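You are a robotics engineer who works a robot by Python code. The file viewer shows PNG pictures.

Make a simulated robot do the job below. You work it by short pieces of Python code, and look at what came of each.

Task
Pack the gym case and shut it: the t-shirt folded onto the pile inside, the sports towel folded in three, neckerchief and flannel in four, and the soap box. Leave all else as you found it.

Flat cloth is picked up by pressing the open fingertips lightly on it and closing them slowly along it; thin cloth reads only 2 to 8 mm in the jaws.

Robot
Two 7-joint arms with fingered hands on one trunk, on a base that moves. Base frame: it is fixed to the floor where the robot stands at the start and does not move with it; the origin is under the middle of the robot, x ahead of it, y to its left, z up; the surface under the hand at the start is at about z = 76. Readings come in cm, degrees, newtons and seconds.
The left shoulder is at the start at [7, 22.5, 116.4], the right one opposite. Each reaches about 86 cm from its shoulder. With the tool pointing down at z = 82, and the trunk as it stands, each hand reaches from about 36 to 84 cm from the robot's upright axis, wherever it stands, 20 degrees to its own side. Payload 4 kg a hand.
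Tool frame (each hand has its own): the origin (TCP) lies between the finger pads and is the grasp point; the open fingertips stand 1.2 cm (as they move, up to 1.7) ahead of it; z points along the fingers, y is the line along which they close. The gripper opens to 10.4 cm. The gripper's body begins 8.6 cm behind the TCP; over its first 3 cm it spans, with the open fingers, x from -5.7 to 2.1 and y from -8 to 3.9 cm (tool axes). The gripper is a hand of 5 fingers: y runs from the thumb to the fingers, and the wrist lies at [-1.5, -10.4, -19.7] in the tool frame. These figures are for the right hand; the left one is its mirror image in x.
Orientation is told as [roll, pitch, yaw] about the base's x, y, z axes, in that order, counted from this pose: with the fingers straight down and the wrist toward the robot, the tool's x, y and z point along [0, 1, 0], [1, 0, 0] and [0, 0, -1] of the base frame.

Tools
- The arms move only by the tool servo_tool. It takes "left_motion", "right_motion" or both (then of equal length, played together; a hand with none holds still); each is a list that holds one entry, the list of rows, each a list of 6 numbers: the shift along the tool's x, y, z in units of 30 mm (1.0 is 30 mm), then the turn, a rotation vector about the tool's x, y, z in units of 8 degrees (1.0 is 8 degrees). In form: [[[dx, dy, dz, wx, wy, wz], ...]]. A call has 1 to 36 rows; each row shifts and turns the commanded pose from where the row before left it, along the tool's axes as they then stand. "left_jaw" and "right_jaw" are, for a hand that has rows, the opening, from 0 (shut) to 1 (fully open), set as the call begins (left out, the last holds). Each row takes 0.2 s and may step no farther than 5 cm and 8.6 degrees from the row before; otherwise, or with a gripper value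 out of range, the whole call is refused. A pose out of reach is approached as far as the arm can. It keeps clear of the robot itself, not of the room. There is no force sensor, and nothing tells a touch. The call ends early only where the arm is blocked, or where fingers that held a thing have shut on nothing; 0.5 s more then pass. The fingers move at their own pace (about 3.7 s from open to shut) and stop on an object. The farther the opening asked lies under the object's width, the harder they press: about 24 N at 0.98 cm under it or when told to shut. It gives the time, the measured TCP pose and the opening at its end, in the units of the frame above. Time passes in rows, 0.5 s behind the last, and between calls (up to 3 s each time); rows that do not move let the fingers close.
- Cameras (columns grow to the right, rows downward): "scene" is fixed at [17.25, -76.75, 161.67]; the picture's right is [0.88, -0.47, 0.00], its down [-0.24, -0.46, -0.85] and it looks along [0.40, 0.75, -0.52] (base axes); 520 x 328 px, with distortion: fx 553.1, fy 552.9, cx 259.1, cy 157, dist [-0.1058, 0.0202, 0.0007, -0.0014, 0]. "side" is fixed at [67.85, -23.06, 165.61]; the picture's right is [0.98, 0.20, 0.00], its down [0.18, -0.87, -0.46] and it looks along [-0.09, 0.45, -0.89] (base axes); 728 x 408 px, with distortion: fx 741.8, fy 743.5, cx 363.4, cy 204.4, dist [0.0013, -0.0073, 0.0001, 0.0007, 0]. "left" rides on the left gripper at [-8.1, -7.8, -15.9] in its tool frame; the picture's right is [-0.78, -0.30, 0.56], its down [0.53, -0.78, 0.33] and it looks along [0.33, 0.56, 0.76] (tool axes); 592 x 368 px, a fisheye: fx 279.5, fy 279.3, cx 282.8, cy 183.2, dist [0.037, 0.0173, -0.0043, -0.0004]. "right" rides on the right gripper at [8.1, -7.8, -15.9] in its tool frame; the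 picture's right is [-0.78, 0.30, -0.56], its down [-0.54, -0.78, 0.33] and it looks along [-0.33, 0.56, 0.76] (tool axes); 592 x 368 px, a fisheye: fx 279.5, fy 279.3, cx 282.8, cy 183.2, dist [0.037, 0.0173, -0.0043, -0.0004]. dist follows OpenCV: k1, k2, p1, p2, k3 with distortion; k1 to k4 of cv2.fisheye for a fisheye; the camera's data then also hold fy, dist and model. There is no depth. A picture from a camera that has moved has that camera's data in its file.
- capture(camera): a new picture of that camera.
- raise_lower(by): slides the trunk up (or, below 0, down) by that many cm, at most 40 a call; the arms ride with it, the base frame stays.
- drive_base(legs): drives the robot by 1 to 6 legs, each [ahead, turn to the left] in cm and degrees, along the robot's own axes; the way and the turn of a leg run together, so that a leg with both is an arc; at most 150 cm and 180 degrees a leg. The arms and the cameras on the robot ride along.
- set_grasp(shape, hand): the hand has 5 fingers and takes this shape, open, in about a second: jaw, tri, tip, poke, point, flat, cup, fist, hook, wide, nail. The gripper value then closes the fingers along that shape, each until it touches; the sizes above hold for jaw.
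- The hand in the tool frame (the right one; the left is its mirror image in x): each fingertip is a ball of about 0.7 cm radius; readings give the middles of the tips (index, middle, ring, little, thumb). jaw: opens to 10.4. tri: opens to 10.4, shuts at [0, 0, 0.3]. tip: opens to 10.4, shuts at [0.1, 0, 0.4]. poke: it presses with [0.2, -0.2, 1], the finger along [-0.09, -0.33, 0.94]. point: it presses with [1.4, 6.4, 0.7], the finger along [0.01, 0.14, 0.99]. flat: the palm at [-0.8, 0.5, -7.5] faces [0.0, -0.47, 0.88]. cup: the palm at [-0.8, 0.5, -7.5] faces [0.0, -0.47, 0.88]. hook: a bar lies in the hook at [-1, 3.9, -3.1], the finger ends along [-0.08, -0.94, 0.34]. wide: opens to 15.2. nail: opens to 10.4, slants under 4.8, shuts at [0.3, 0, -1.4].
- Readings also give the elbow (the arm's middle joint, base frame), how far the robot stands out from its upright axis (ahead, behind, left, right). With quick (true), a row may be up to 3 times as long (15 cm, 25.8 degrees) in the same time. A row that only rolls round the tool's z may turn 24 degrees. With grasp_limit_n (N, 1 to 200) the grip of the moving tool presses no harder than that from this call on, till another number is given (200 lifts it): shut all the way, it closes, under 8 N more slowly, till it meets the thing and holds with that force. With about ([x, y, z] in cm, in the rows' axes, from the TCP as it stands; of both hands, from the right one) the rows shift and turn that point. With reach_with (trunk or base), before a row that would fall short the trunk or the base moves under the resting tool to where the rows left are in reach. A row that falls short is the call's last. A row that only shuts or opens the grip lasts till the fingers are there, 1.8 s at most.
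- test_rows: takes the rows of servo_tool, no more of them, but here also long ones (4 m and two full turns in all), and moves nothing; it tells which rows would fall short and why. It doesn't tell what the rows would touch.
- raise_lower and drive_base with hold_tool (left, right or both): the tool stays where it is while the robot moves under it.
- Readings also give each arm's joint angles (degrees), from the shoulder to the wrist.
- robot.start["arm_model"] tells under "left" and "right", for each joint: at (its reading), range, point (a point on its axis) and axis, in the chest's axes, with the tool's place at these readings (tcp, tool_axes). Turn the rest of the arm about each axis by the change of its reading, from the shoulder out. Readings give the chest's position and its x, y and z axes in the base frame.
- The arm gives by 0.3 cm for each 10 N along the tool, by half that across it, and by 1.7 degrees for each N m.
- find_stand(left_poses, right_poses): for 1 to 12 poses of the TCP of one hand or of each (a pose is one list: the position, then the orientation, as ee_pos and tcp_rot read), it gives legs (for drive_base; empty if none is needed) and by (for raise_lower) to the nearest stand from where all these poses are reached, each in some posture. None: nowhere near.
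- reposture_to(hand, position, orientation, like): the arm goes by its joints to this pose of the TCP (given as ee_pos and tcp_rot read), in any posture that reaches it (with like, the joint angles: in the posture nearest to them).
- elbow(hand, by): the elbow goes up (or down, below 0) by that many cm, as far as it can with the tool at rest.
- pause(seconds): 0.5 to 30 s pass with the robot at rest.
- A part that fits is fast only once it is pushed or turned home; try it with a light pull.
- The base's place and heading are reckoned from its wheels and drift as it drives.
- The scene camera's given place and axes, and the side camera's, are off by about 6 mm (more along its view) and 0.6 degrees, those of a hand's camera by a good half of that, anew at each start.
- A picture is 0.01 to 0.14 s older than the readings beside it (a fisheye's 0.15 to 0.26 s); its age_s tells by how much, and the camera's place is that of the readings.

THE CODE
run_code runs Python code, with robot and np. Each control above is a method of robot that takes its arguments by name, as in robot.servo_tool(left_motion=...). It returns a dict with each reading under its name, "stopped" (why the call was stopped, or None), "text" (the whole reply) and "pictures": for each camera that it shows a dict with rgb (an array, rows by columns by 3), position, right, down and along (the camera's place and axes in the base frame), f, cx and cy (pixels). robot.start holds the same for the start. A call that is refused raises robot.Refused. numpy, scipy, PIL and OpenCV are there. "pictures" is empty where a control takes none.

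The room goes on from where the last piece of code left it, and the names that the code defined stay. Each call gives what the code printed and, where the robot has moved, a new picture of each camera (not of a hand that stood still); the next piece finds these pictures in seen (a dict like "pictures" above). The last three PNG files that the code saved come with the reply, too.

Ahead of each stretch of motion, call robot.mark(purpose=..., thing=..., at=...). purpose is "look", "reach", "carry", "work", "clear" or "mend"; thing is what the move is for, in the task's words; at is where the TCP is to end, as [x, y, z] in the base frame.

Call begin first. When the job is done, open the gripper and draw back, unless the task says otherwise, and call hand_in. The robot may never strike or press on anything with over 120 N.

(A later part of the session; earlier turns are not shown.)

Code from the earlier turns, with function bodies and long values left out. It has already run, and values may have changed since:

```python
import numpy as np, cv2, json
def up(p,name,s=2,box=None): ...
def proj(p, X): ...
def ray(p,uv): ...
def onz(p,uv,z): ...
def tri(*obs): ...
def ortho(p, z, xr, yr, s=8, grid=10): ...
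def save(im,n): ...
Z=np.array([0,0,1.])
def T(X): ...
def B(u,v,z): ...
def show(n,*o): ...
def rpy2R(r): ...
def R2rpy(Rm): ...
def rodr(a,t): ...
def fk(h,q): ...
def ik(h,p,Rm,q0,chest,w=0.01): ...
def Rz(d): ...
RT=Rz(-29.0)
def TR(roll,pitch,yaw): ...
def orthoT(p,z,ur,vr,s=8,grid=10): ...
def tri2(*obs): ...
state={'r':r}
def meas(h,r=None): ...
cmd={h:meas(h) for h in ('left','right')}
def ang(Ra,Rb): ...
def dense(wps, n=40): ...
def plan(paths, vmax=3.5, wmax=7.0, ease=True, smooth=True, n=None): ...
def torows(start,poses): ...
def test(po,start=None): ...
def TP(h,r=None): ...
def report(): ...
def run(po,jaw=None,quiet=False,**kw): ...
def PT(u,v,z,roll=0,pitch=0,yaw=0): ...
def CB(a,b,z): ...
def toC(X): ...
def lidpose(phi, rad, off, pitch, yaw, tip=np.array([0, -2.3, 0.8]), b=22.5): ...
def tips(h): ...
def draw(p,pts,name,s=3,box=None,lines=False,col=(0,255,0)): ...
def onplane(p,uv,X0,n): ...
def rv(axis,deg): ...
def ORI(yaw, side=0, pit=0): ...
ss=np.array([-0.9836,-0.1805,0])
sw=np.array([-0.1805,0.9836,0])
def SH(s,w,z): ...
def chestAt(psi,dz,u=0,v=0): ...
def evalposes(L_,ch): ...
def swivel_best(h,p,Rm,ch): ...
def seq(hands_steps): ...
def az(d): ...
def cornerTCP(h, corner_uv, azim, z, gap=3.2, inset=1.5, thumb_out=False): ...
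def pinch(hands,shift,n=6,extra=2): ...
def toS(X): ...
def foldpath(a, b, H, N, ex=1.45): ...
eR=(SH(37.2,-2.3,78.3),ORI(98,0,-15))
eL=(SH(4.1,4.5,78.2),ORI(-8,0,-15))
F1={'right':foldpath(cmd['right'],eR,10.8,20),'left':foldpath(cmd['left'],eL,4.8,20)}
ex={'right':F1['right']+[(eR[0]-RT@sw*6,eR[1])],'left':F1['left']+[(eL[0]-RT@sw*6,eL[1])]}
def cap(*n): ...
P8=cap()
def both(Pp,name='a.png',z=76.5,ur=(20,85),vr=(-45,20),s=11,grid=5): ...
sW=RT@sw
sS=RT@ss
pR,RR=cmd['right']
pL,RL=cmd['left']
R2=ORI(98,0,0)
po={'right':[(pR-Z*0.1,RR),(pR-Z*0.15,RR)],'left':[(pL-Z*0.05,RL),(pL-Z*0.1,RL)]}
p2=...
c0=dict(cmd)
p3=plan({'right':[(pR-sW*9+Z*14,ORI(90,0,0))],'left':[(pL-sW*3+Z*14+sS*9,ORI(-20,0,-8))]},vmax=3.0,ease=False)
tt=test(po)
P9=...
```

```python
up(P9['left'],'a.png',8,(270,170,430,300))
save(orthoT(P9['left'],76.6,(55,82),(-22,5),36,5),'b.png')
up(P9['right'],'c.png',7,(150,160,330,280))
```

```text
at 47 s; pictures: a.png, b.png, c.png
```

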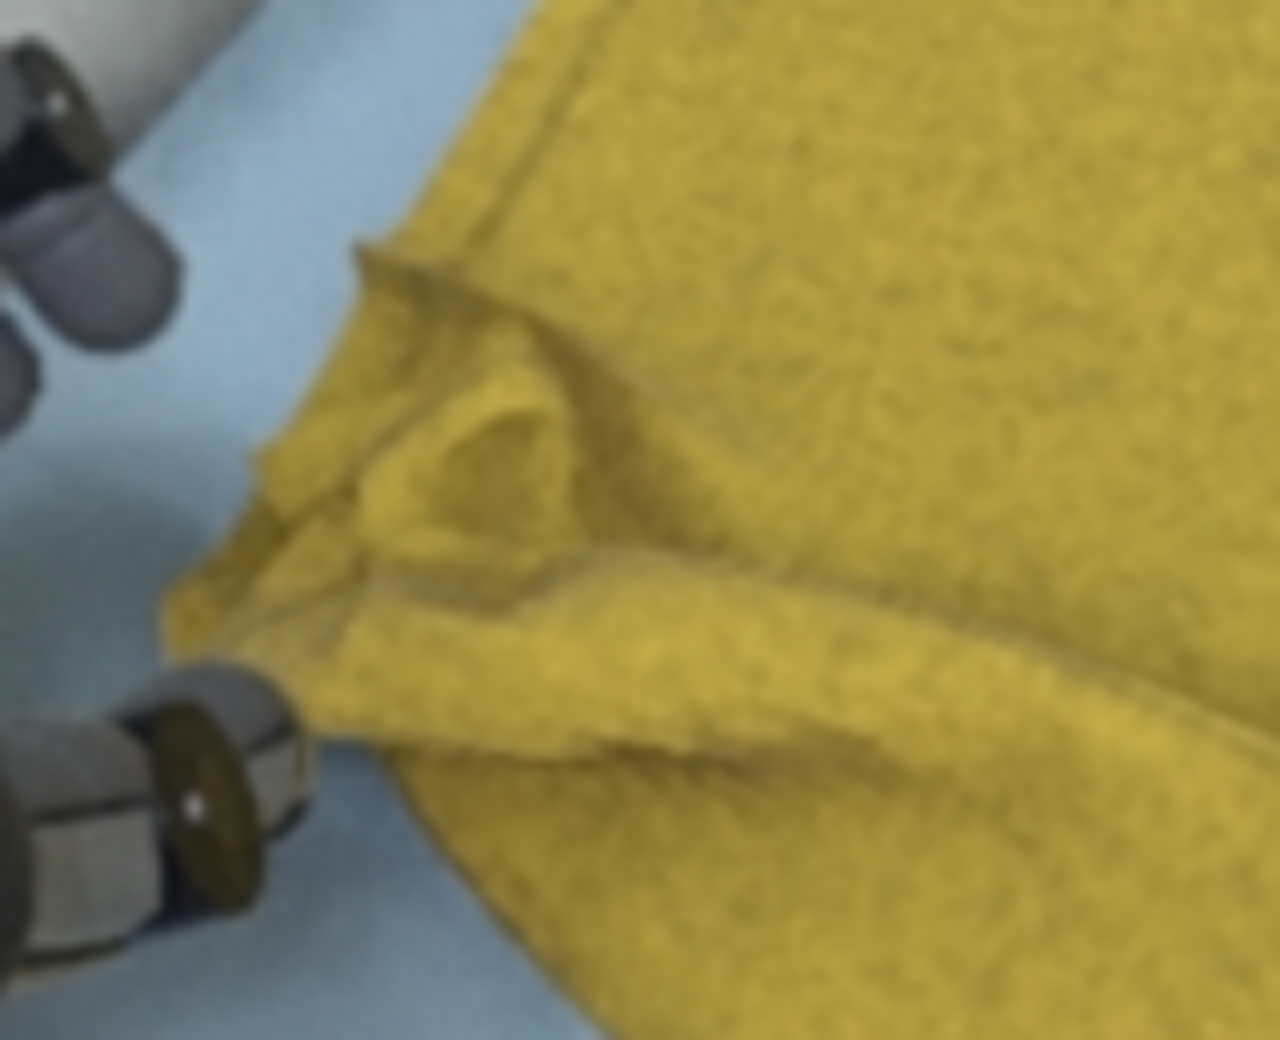

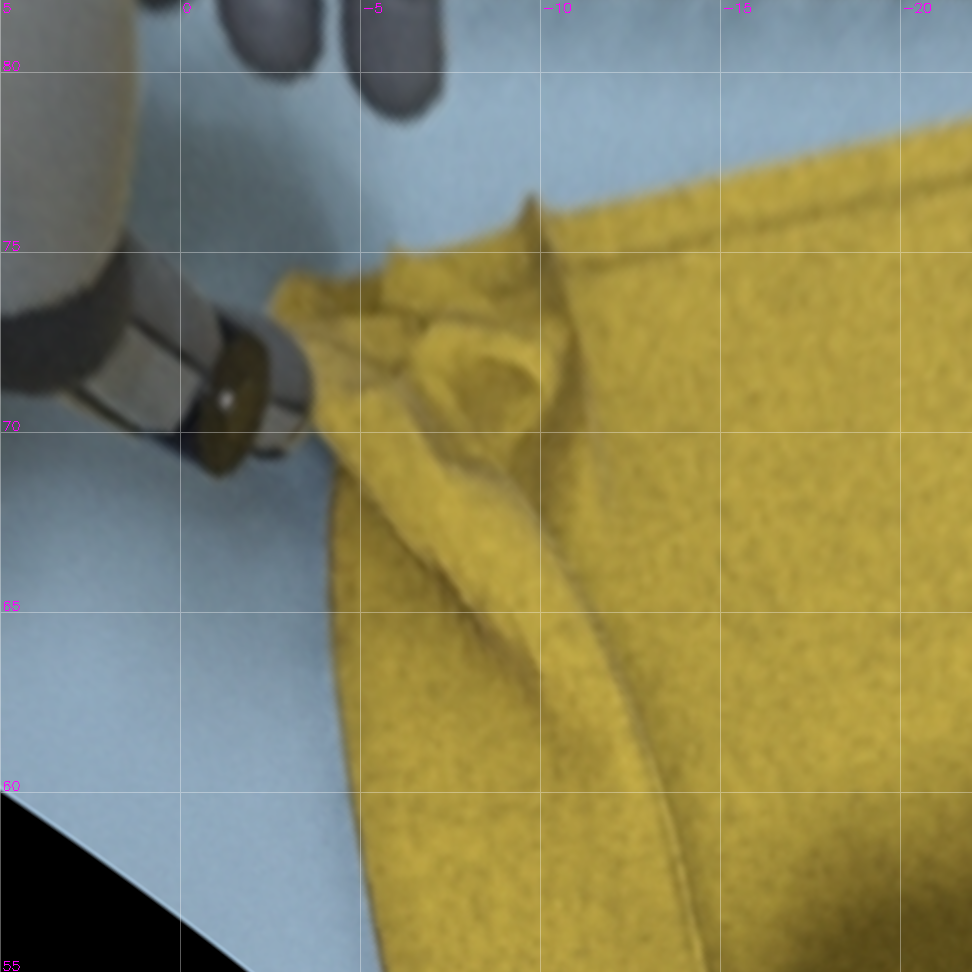

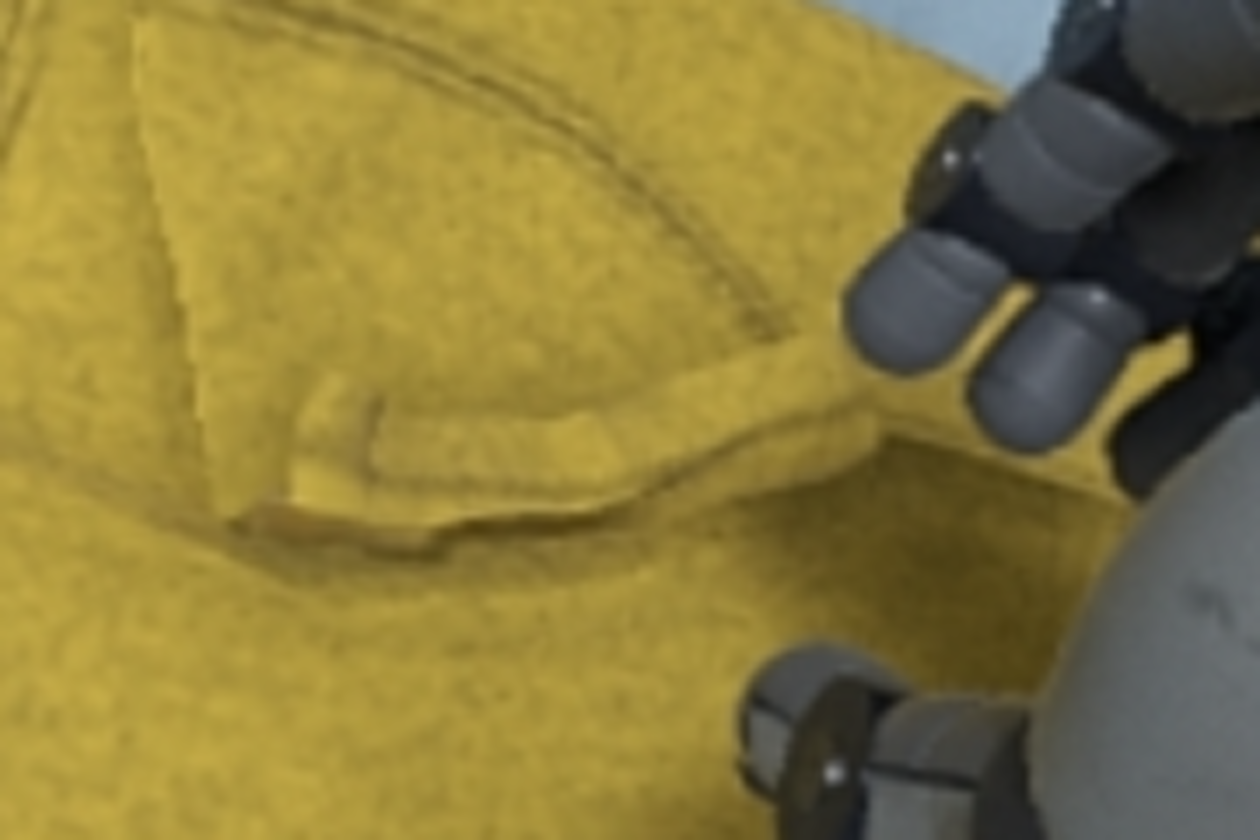

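```python
SO=np.array([76.2,-9.85,0]);ss=-az(11.6);sw=az(101.6);sW=RT@sw;sS=RT@ss
gL=(SH(4.35,-16.9,77.15),ORI(11.6));gR=(B(41.8,-38.4,77.15),ORI(15))
evalposes([('a','left',*gL),('a','right',*gR),('b','left',SH(5.6,-2.4,78),ORI(11.6)),('b','right',SH(38.3,2,78),ORI(25))],chestAt(-42,0))
robot.mark(purpose="reach",thing="t-shirt, right hem corner and sleeve",at=gL[0].round(1).tolist())
r=robot.drive_base(legs=[[0,-42]],hold_tool='both');state['r']=r
report();print(r['robot x, y, heading'])
```

```text
a         left   e=0.0 mg=27 q=[61, 10, -42, 29, 5, -69, 72] elbow=[ 45.   -4.6 102.1] wrist=[ 64.8 -27.9  96.9]
  a         right  e=0.0 mg=39 q=[41, 16, -49, 82, 49, -64, -15] elbow=[  1.3 -42.   93.1] wrist=[ 32.1 -42.6  96.9]
  b         left   e=0.0 mg=35 q=[56, 46, -69, 80, 30, -80, 92] elbow=[ 50.4  14.8 103.2] wrist=[ 60.7 -14.   97.7]
  b         right  e=0.0 mg=35 q=[54, 12, -86, 102, 40, -59, 25] elbow=[  6.7 -42.6  97.2] wrist=[ 29.4 -21.4  97.7]
left [63.1 -8.3 92.2] [  0.2  -8.2 -20.4] gap 2.98 err [-0.01 -0.43 -0.02] 0.5 q [74.0, 75.5, -84.0, 122.1, 37.0, -71.1, 79.0] elbow [ 48.9  28.4 113.7]
right [ 41.5 -25.1  92.3] [ 0.2 -0.1 89.4] gap 3.04 err [-0.16 -0.24  0.  ] 0.6 q [77.5, 5.1, -77.9, 68.9, 109.4, -82.8, -70.7] elbow [ 13.1 -43.9 109.6]
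t 54.1 stopped None chest [0.04, -0.01, 116.31]
[-0.06, 0.04, -71.5]
at 54 s; pictures: scene, side
```

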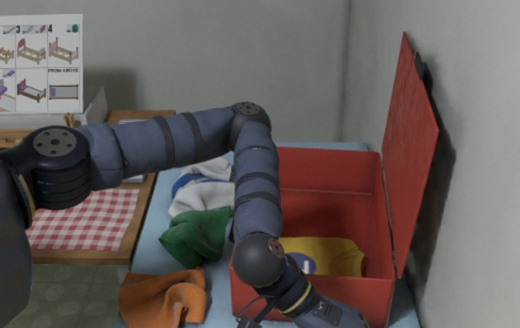

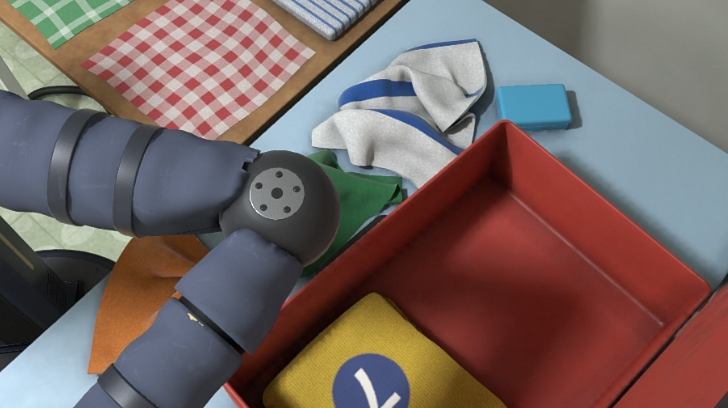

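```python
def resync():
    for h in cmd: cmd[h]=meas(h)
resync()
po=plan({'left':[(gL[0]+B(-3.5,1.5,8),gL[1])],'right':[(gR[0]+B(-1,1,8),gR[1])]},wmax=7.5)
tt=test(po);print(len(po['left']),tt)
if 'fall short' not in tt:
    r=run(po,{'left':0.25,'right':0.25})
    P10=cap();both(P10,z=76.3,ur=(25,85),vr=(-55,-5),s=14)
```

```text
12 every row is in reach
left fingertips at the last pose, as now bent (base frame): [[52.3, -58.6, 84.7], [52.7, -56.9, 84.7], [53.3, -55.3, 85.0], [54.0, -54.0, 86.3], [48.2, -56.7, 84.8]]
right fingertips at the last pose, as now bent (base frame): [[19.8, -52.5, 84.8], [19.4, -54.1, 84.8], [19.0, -55.8, 85.2], [18.8, -57.3, 86.4], [15.3, -52.0, 84.9]]
left [ 71.8 -25.7  85.1] [ 0.2  0.  11.5] gap 2.77 err [ 0.01  0.04 -0.03] 0.2 q [74.5, 28.6, -82.0, 60.9, 40.6, -82.9, 90.4] elbow [ 51.2   2.7 108.6]
right [ 40.8 -37.5  85.2] [ 0.1 -0.1 15.3] gap 2.57 err [ 0.02 -0.11  0.  ] 0.3 q [72.5, 28.6, -85.9, 92.1, 70.2, -49.4, 7.4] elbow [  1.5 -51.  107.4]
t 57.6 stopped None chest [0.03, -0.02, 116.28]
at 58 s; pictures: scene, right, left, side, a.png
```

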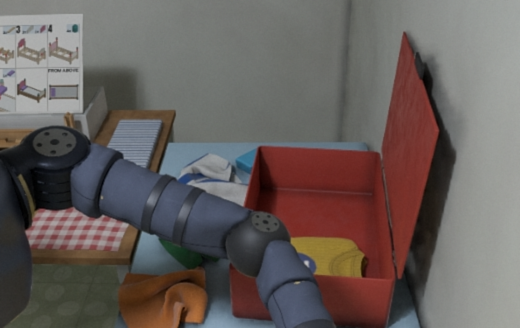

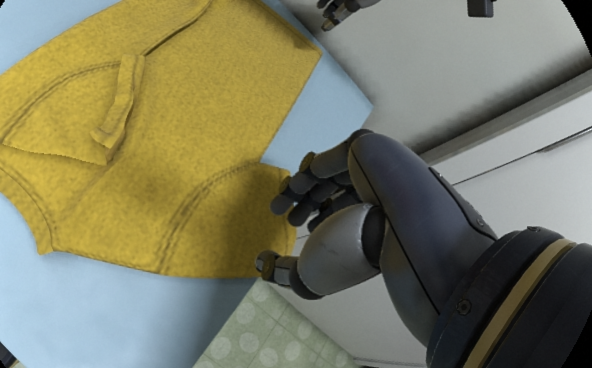

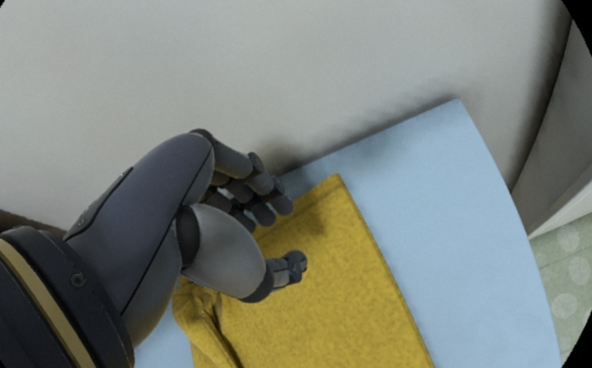

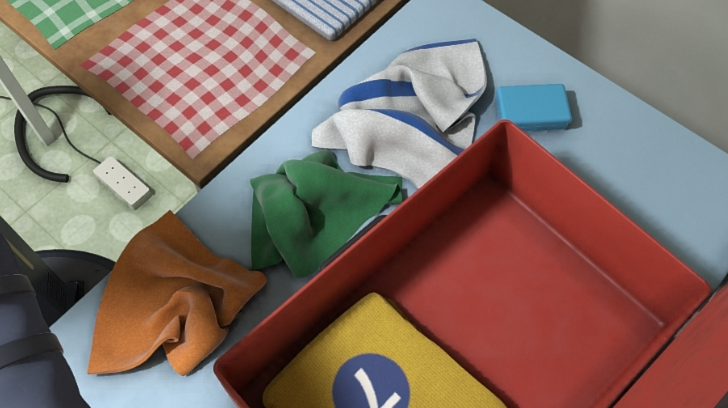

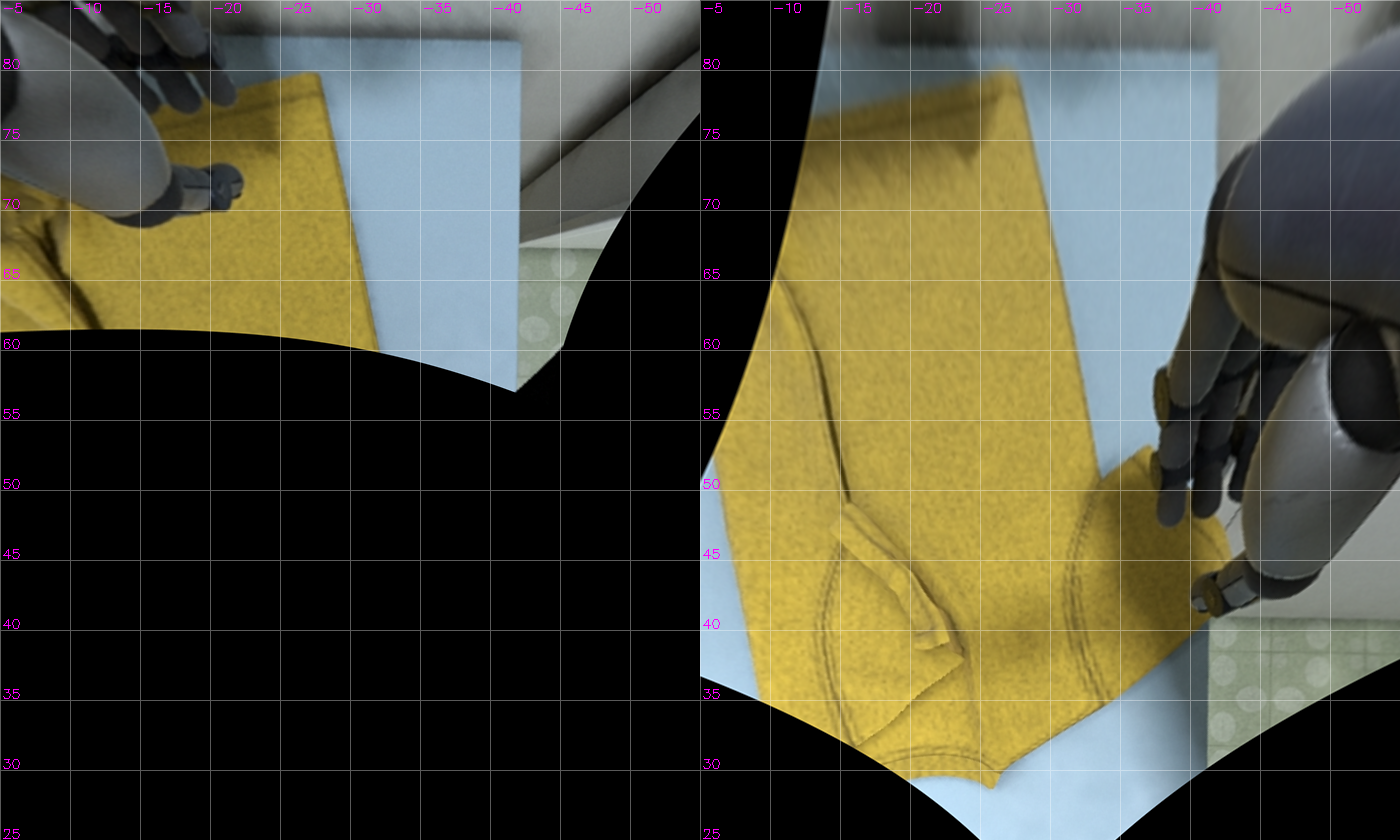

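```python
gR=(B(42.3,-38.5,77.15),ORI(15))
def descend(g,v1=2.0):
    return seq([({h:[(g[h][0]+Z*3,g[h][1]),(g[h][0]+Z*0.9,g[h][1])] for h in g},dict(vmax=v1)),({h:[g[h]] for h in g},dict(vmax=0.35,ease=False))])
r=run(descend({'left':gL,'right':gR}))
a=cap('left','right')
robot.mark(purpose="work",thing="t-shirt, pinch right hem corner and sleeve",at=gL[0].round(1).tolist())
r=pinch(['left','right'],{'left':0.9,'right':-1.4},n=5)
print(r['left_fingertips'],r['right_fingertips'])
b=cap('left','right')
def crops(*ps,box=(170,130,400,330),s=3): return np.hstack([cv2.resize(p['rgb'][box[1]:box[3],box[0]:box[2]],None,fx=s,fy=s,interpolation=cv2.INTER_CUBIC) for p in ps])
save(np.vstack([crops(a['left'],a['right']),crops(b['left'],b['right'])]),'a.png')
```

```text
left [ 75.4 -27.3  77.3] [ 0.2 -0.1 11.5] gap 2.78 err [ 0.05 -0.    0.17] 0.2 q [69.8, 15.4, -81.1, 30.8, 38.7, -66.1, 82.8] elbow [ 47.4  -3.7 105.4]
right [ 42.3 -38.6  77.3] [ 0.1 -0.2 15.3] gap 2.59 err [-0.02 -0.05  0.17] 0.4 q [65.3, 24.1, -87.1, 80.3, 69.1, -42.1, -0.2] elbow [  2.9 -48.9 103.5]
t 59.7 stopped None chest [-0.02, 0.04, 116.3]
left [ 74.5 -27.4  77.4] [ 0.2 -0.2 11.5] gap 0.0 err [0.04 0.08 0.24] 0.3 q [69.4, 16.9, -81.2, 35.3, 37.9, -68.2, 85.0] elbow [ 47.9  -2.8 105.3]
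right [ 43.6 -38.2  77.4] [ 0.  -0.1 15.2] gap 0.0 err [-0.03 -0.11  0.23] 0.2 q [65.6, 21.7, -86.8, 77.3, 69.8, -42.3, -1.1] elbow [  4.1 -48.3 103.4]
t 61.6 stopped None chest [-0.03, 0.08, 116.29]
[[-0.64, 0.09, 0.32], [1.14, 0.15, 0.38], [2.74, 0.1, -0.03], [4.27, 0.19, -1.22], [-0.12, -1.29, 0.34]] [[0.65, 0.45, 0.39], [-1.05, 0.57, 0.46], [-2.82, 0.03, 0.04], [-4.34, 0.18, -1.18], [-0.25, -0.71, 0.36]]
at 62 s; pictures: scene, right, left, side, a.png
```

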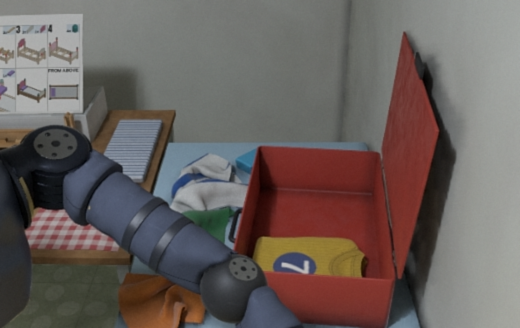

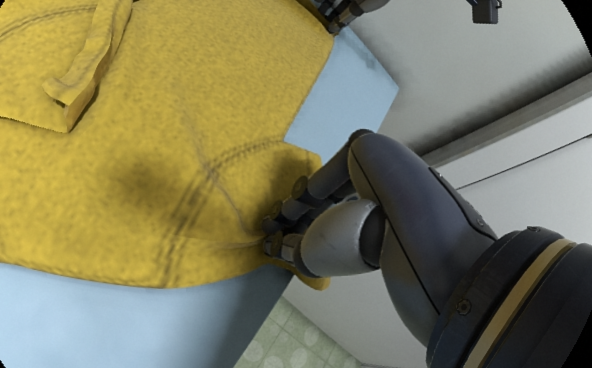

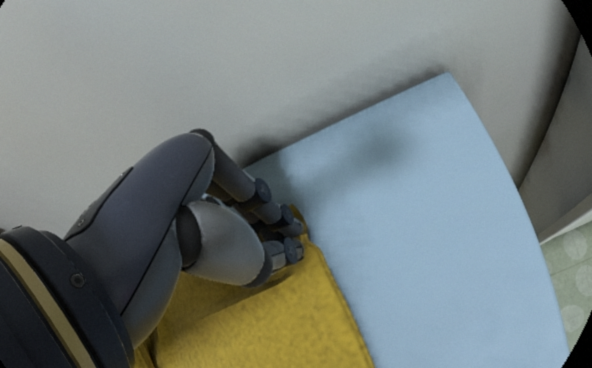

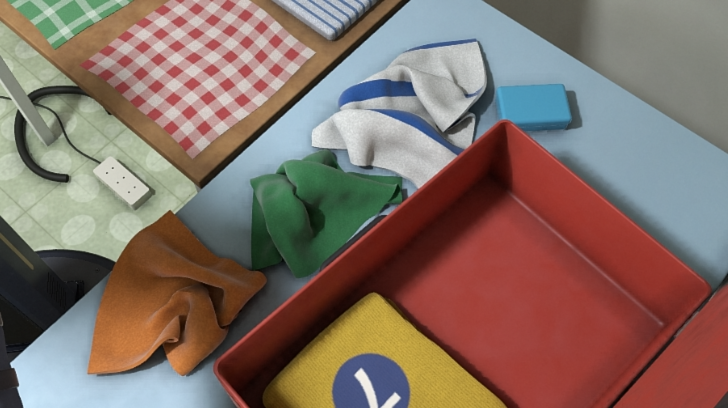

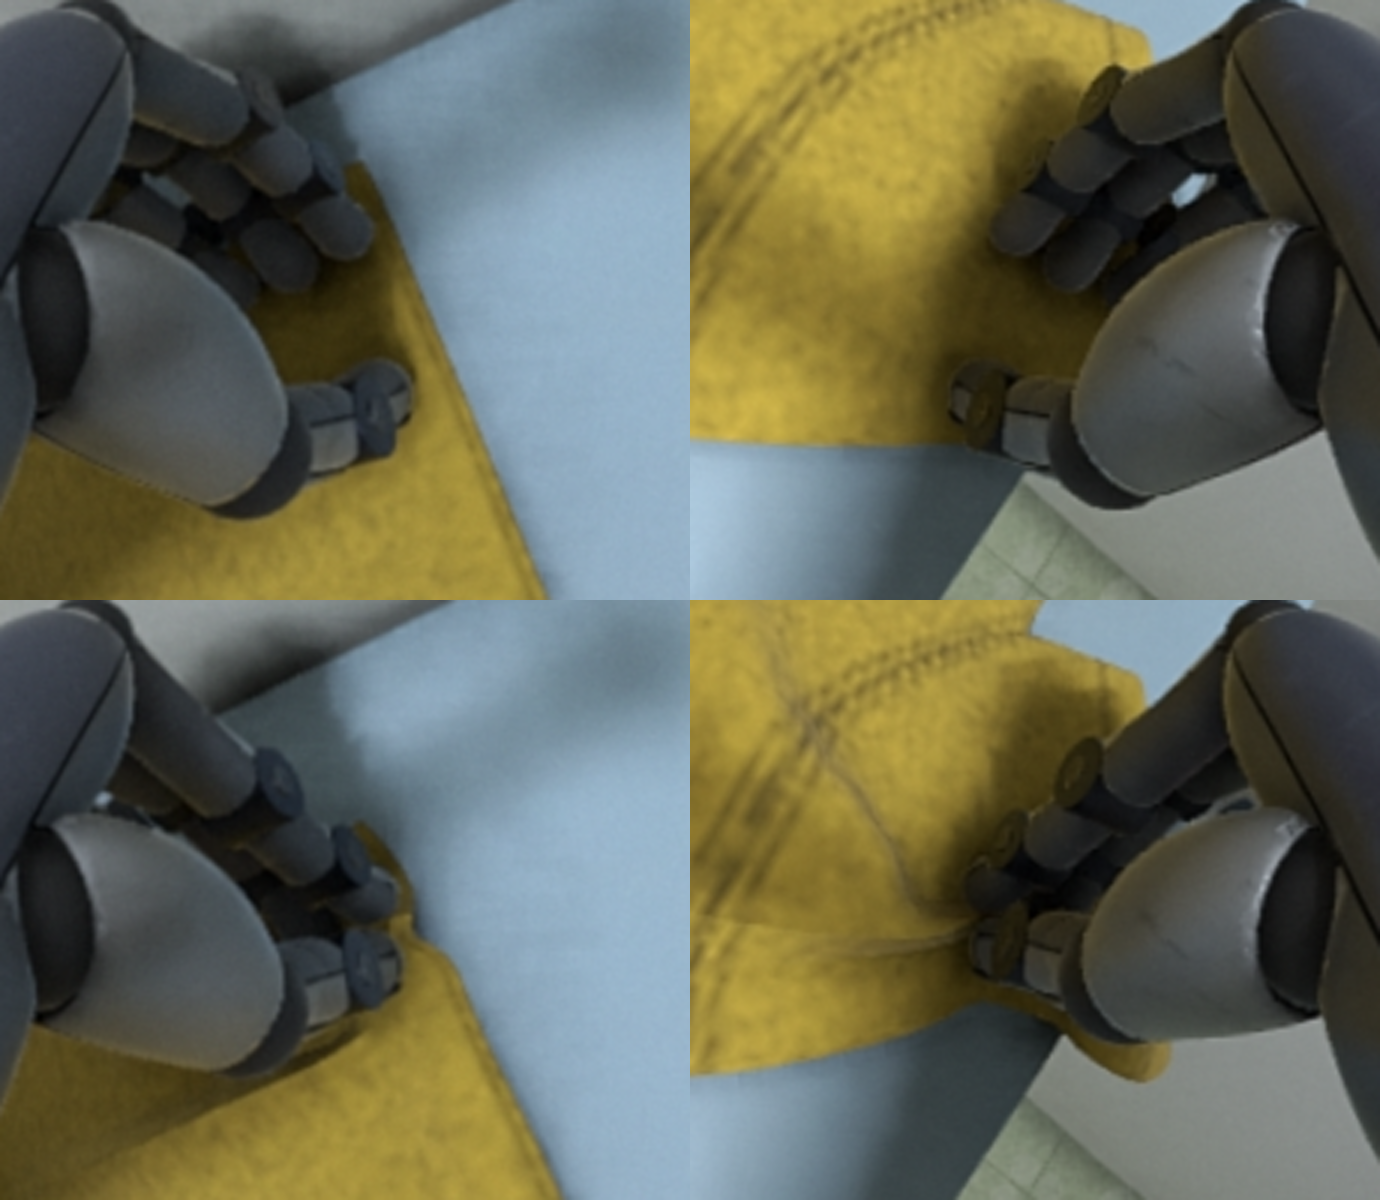

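```python
sL=toS(cmd['left'][0]);sR=toS(cmd['right'][0]);print(sL,sR)
eL=(SH(sL[0]-0.3,-18.5-sL[1],78.2),ORI(11.6,0,0));eR=(SH(sR[0]+0.3,-18.5-sR[1],78.7),ORI(22,0,0))
F2={'right':foldpath(cmd['right'],eR,10.8,18),'left':foldpath(cmd['left'],eL,6.8,18)}
tt=test(F2);print(tt)
if 'fall short' not in tt:
    robot.mark(purpose="work",thing="t-shirt, fold the right side in",at=eR[0].round(1).tolist())
    r=run(F2)
    P11=cap();both(P11);up(P11['left'],'b.png',2.5);up(P11['right'],'c.png',2.5)
```

```text
[  5.3 -16.9  77.2] [ 37.6 -21.2  77.2]
every row is in reach
left fingertips at the last pose, as now bent (base frame): [[56.7, -46.2, 77.8], [57.0, -44.7, 77.8], [57.5, -42.9, 78.2], [58.1, -41.5, 79.4], [55.5, -45.2, 77.8]]
right fingertips at the last pose, as now bent (base frame): [[27.0, -31.0, 78.3], [26.8, -32.8, 78.3], [26.1, -34.5, 78.7], [26.2, -36.0, 79.9], [25.7, -31.8, 78.3]]
left [ 71.6 -12.4  78.3] [ 0.2  0.  11.5] gap 0.0 err [ 0.01 -0.01  0.12] 0.2 q [64.9, 49.4, -83.9, 81.5, 37.4, -76.3, 96.9] elbow [ 51.8  15.2 106.7]
right [ 38.5 -14.9  78.7] [-0.  -0.1 22.2] gap 0.0 err [-0.02 -0.07 -0.01] 0.2 q [63.0, 9.5, -95.3, 102.4, 40.2, -55.5, 37.6] elbow [  9.1 -43.7 101.1]
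t 66.0 stopped None chest [-0.0, 0.0, 116.22]
at 66 s; pictures: scene, right, left, side, a.png, b.png, c.png
```

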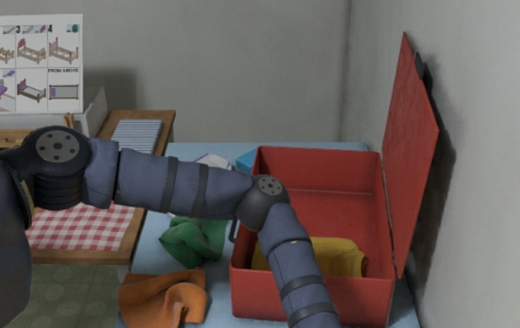

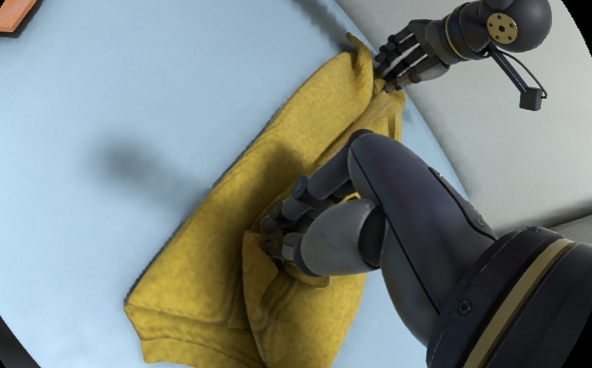

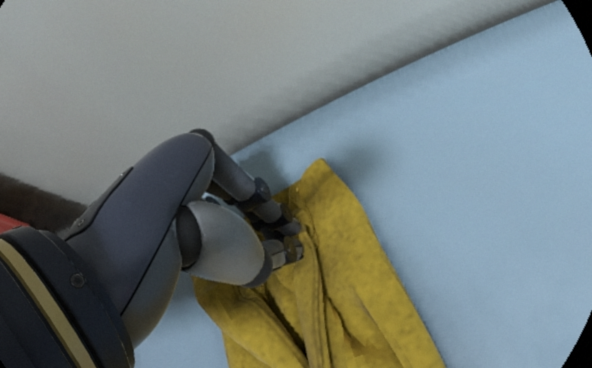

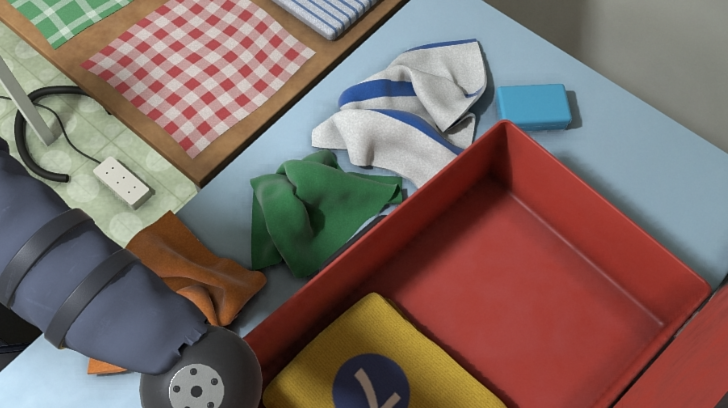

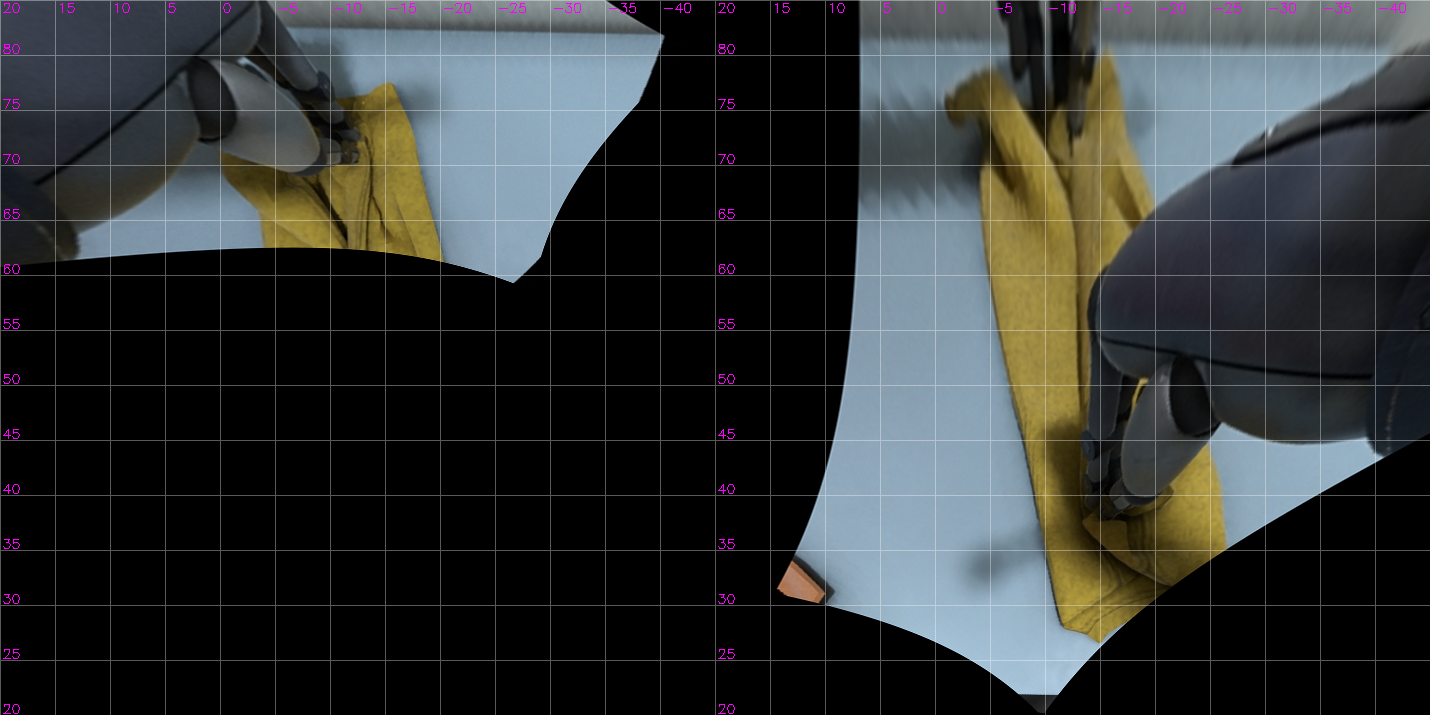

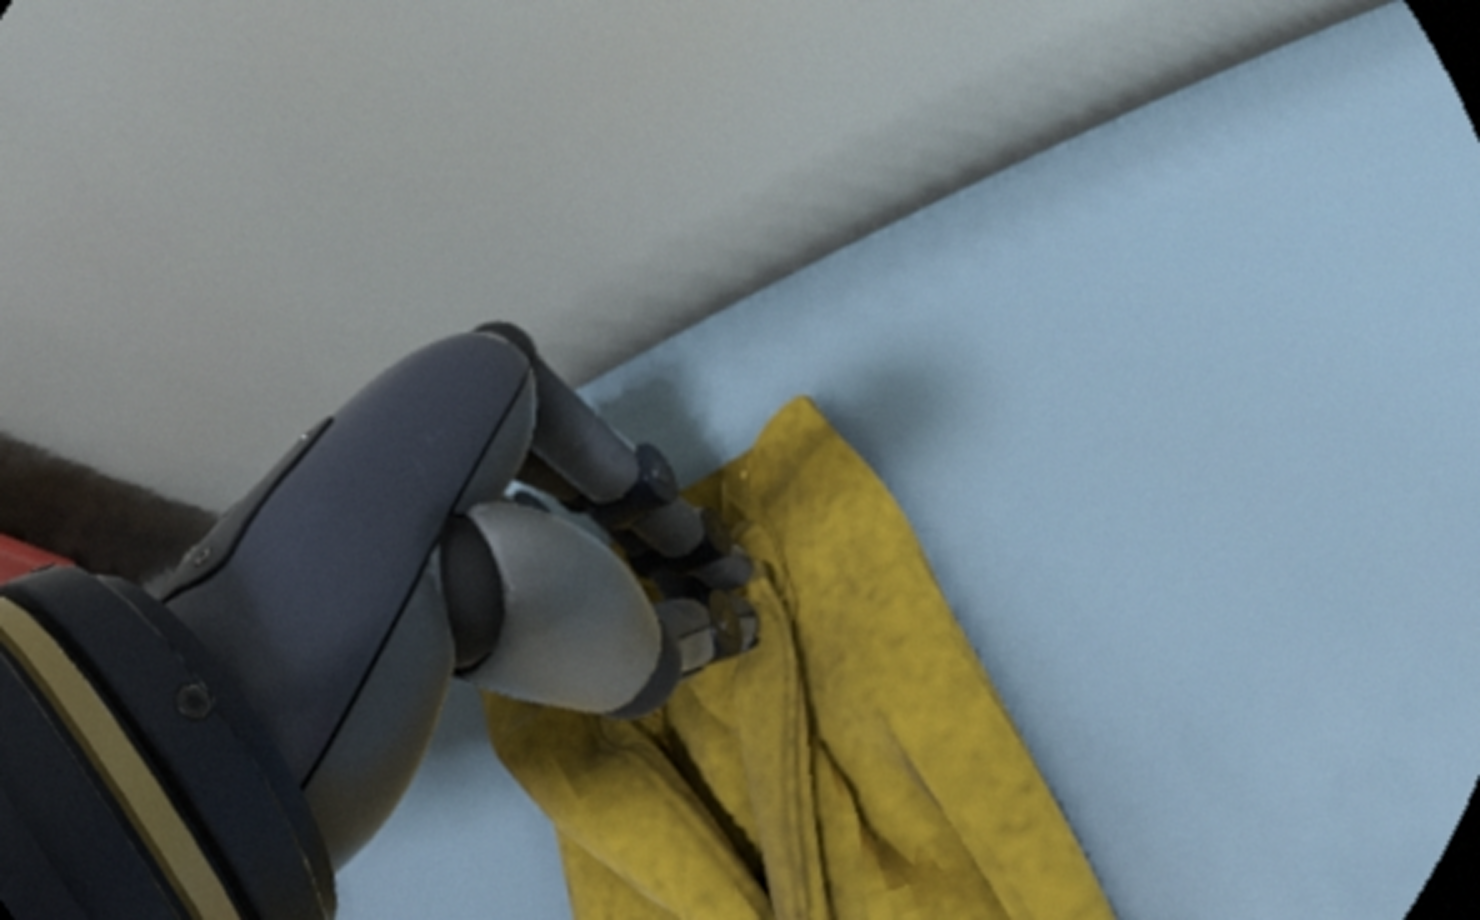

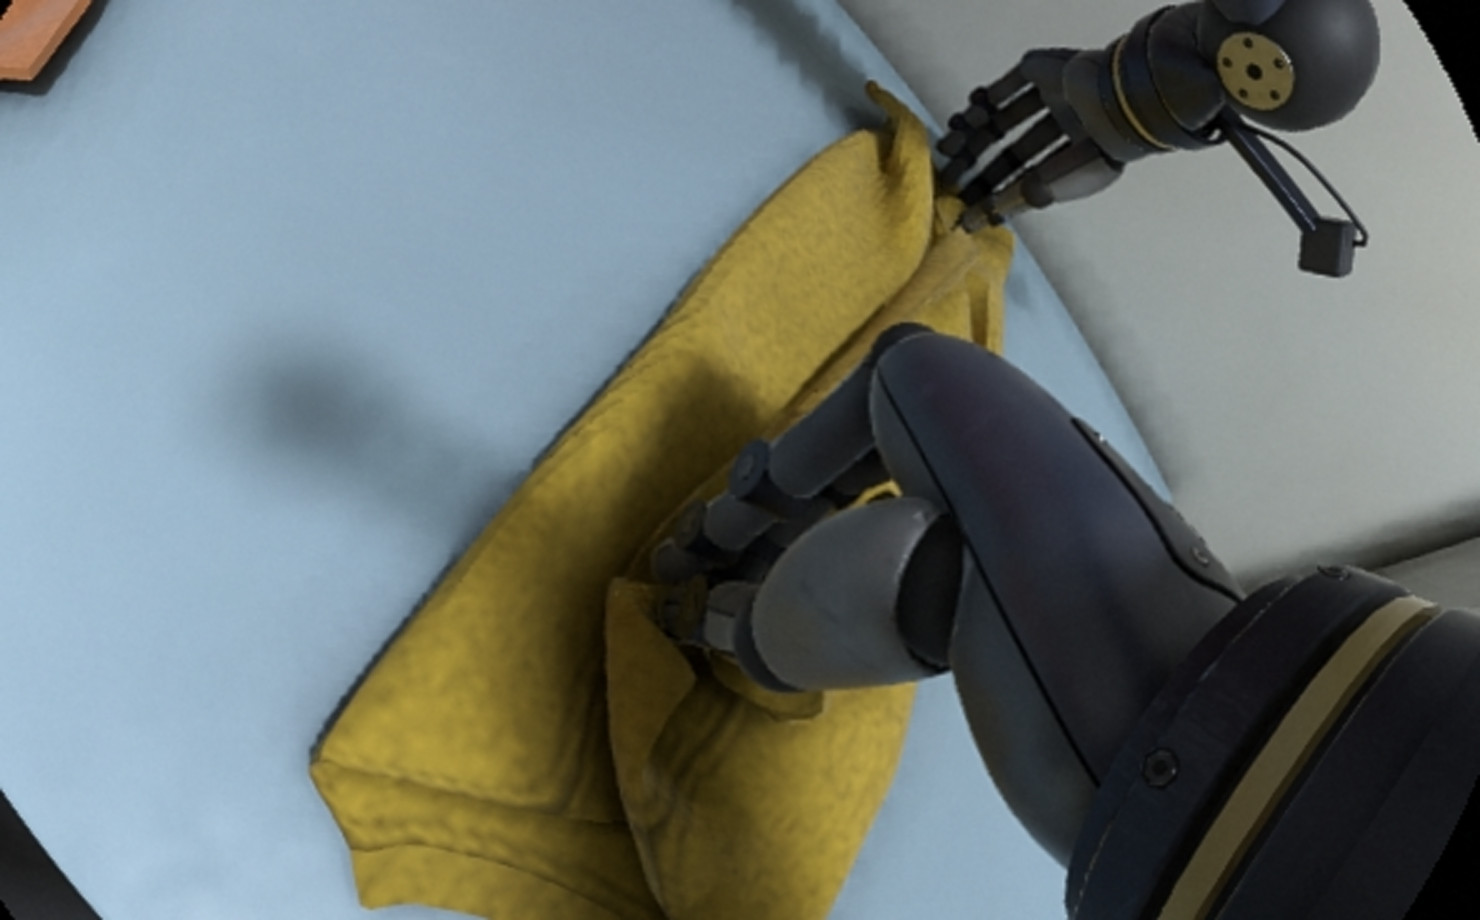

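```python
def release(hands,gap=0.25,n=5,up=3.0,then=None,vmax=3.0):
    po={h:[cmd[h]]*n+[(cmd[h][0]+Z*up*k,cmd[h][1]) for k in (0.15,0.5,1.0)] for h in hands}
    if then:
        c0=dict(cmd)
        for h in po: cmd[h]=po[h][-1]
        p2=plan(then,vmax=vmax);cmd.update(c0)
        for h in po: po[h]+=p2[h]
    return po,{h:gap for h in hands}
po,j=release(['left','right'],0.27,then={'left':[(B(62,-10,92),ORI(-10,0,-5))],'right':[(B(40,-24,92),ORI(55))]})
tt=test(po);print(tt)
if 'fall short' not in tt:
    robot.mark(purpose="clear",thing="t-shirt, right side",at=po['right'][-1][0].round(1).tolist())
    r=run(po,j)
    P12=cap();both(P12);up(P12['left'],'b.png',2.5);up(P12['right'],'c.png',2.5)
```

```text
every row is in reach
left fingertips at the last pose, as now bent (base frame): [[49.2, -39.4, 91.6], [50.1, -38.2, 91.5], [51.2, -36.6, 91.9], [52.2, -35.5, 93.2], [48.5, -38.0, 91.4]]
right fingertips at the last pose, as now bent (base frame): [[23.4, -39.6, 91.5], [24.3, -41.2, 91.5], [24.6, -42.9, 92.0], [25.4, -44.2, 93.2], [22.7, -40.9, 91.6]]
left [ 62.  -10.   91.9] [ -0.1  -5.2 -10. ] gap 2.88 err [-0.03  0.04 -0.06] 0.2 q [72.4, 68.1, -80.5, 120.2, 38.7, -84.2, 87.6] elbow [ 50.6  24.7 112.3]
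right [ 39.9 -24.1  92. ] [ 0.   0.1 55. ] gap 2.93 err [-0.06 -0.06  0.04] 0.1 q [79.0, 17.0, -83.9, 92.8, 95.2, -59.6, -26.5] elbow [  8.  -48.4 110.4]
t 70.0 stopped None chest [0.02, -0.0, 116.29]
at 70 s; pictures: scene, right, left, side, a.png, b.png, c.png
```

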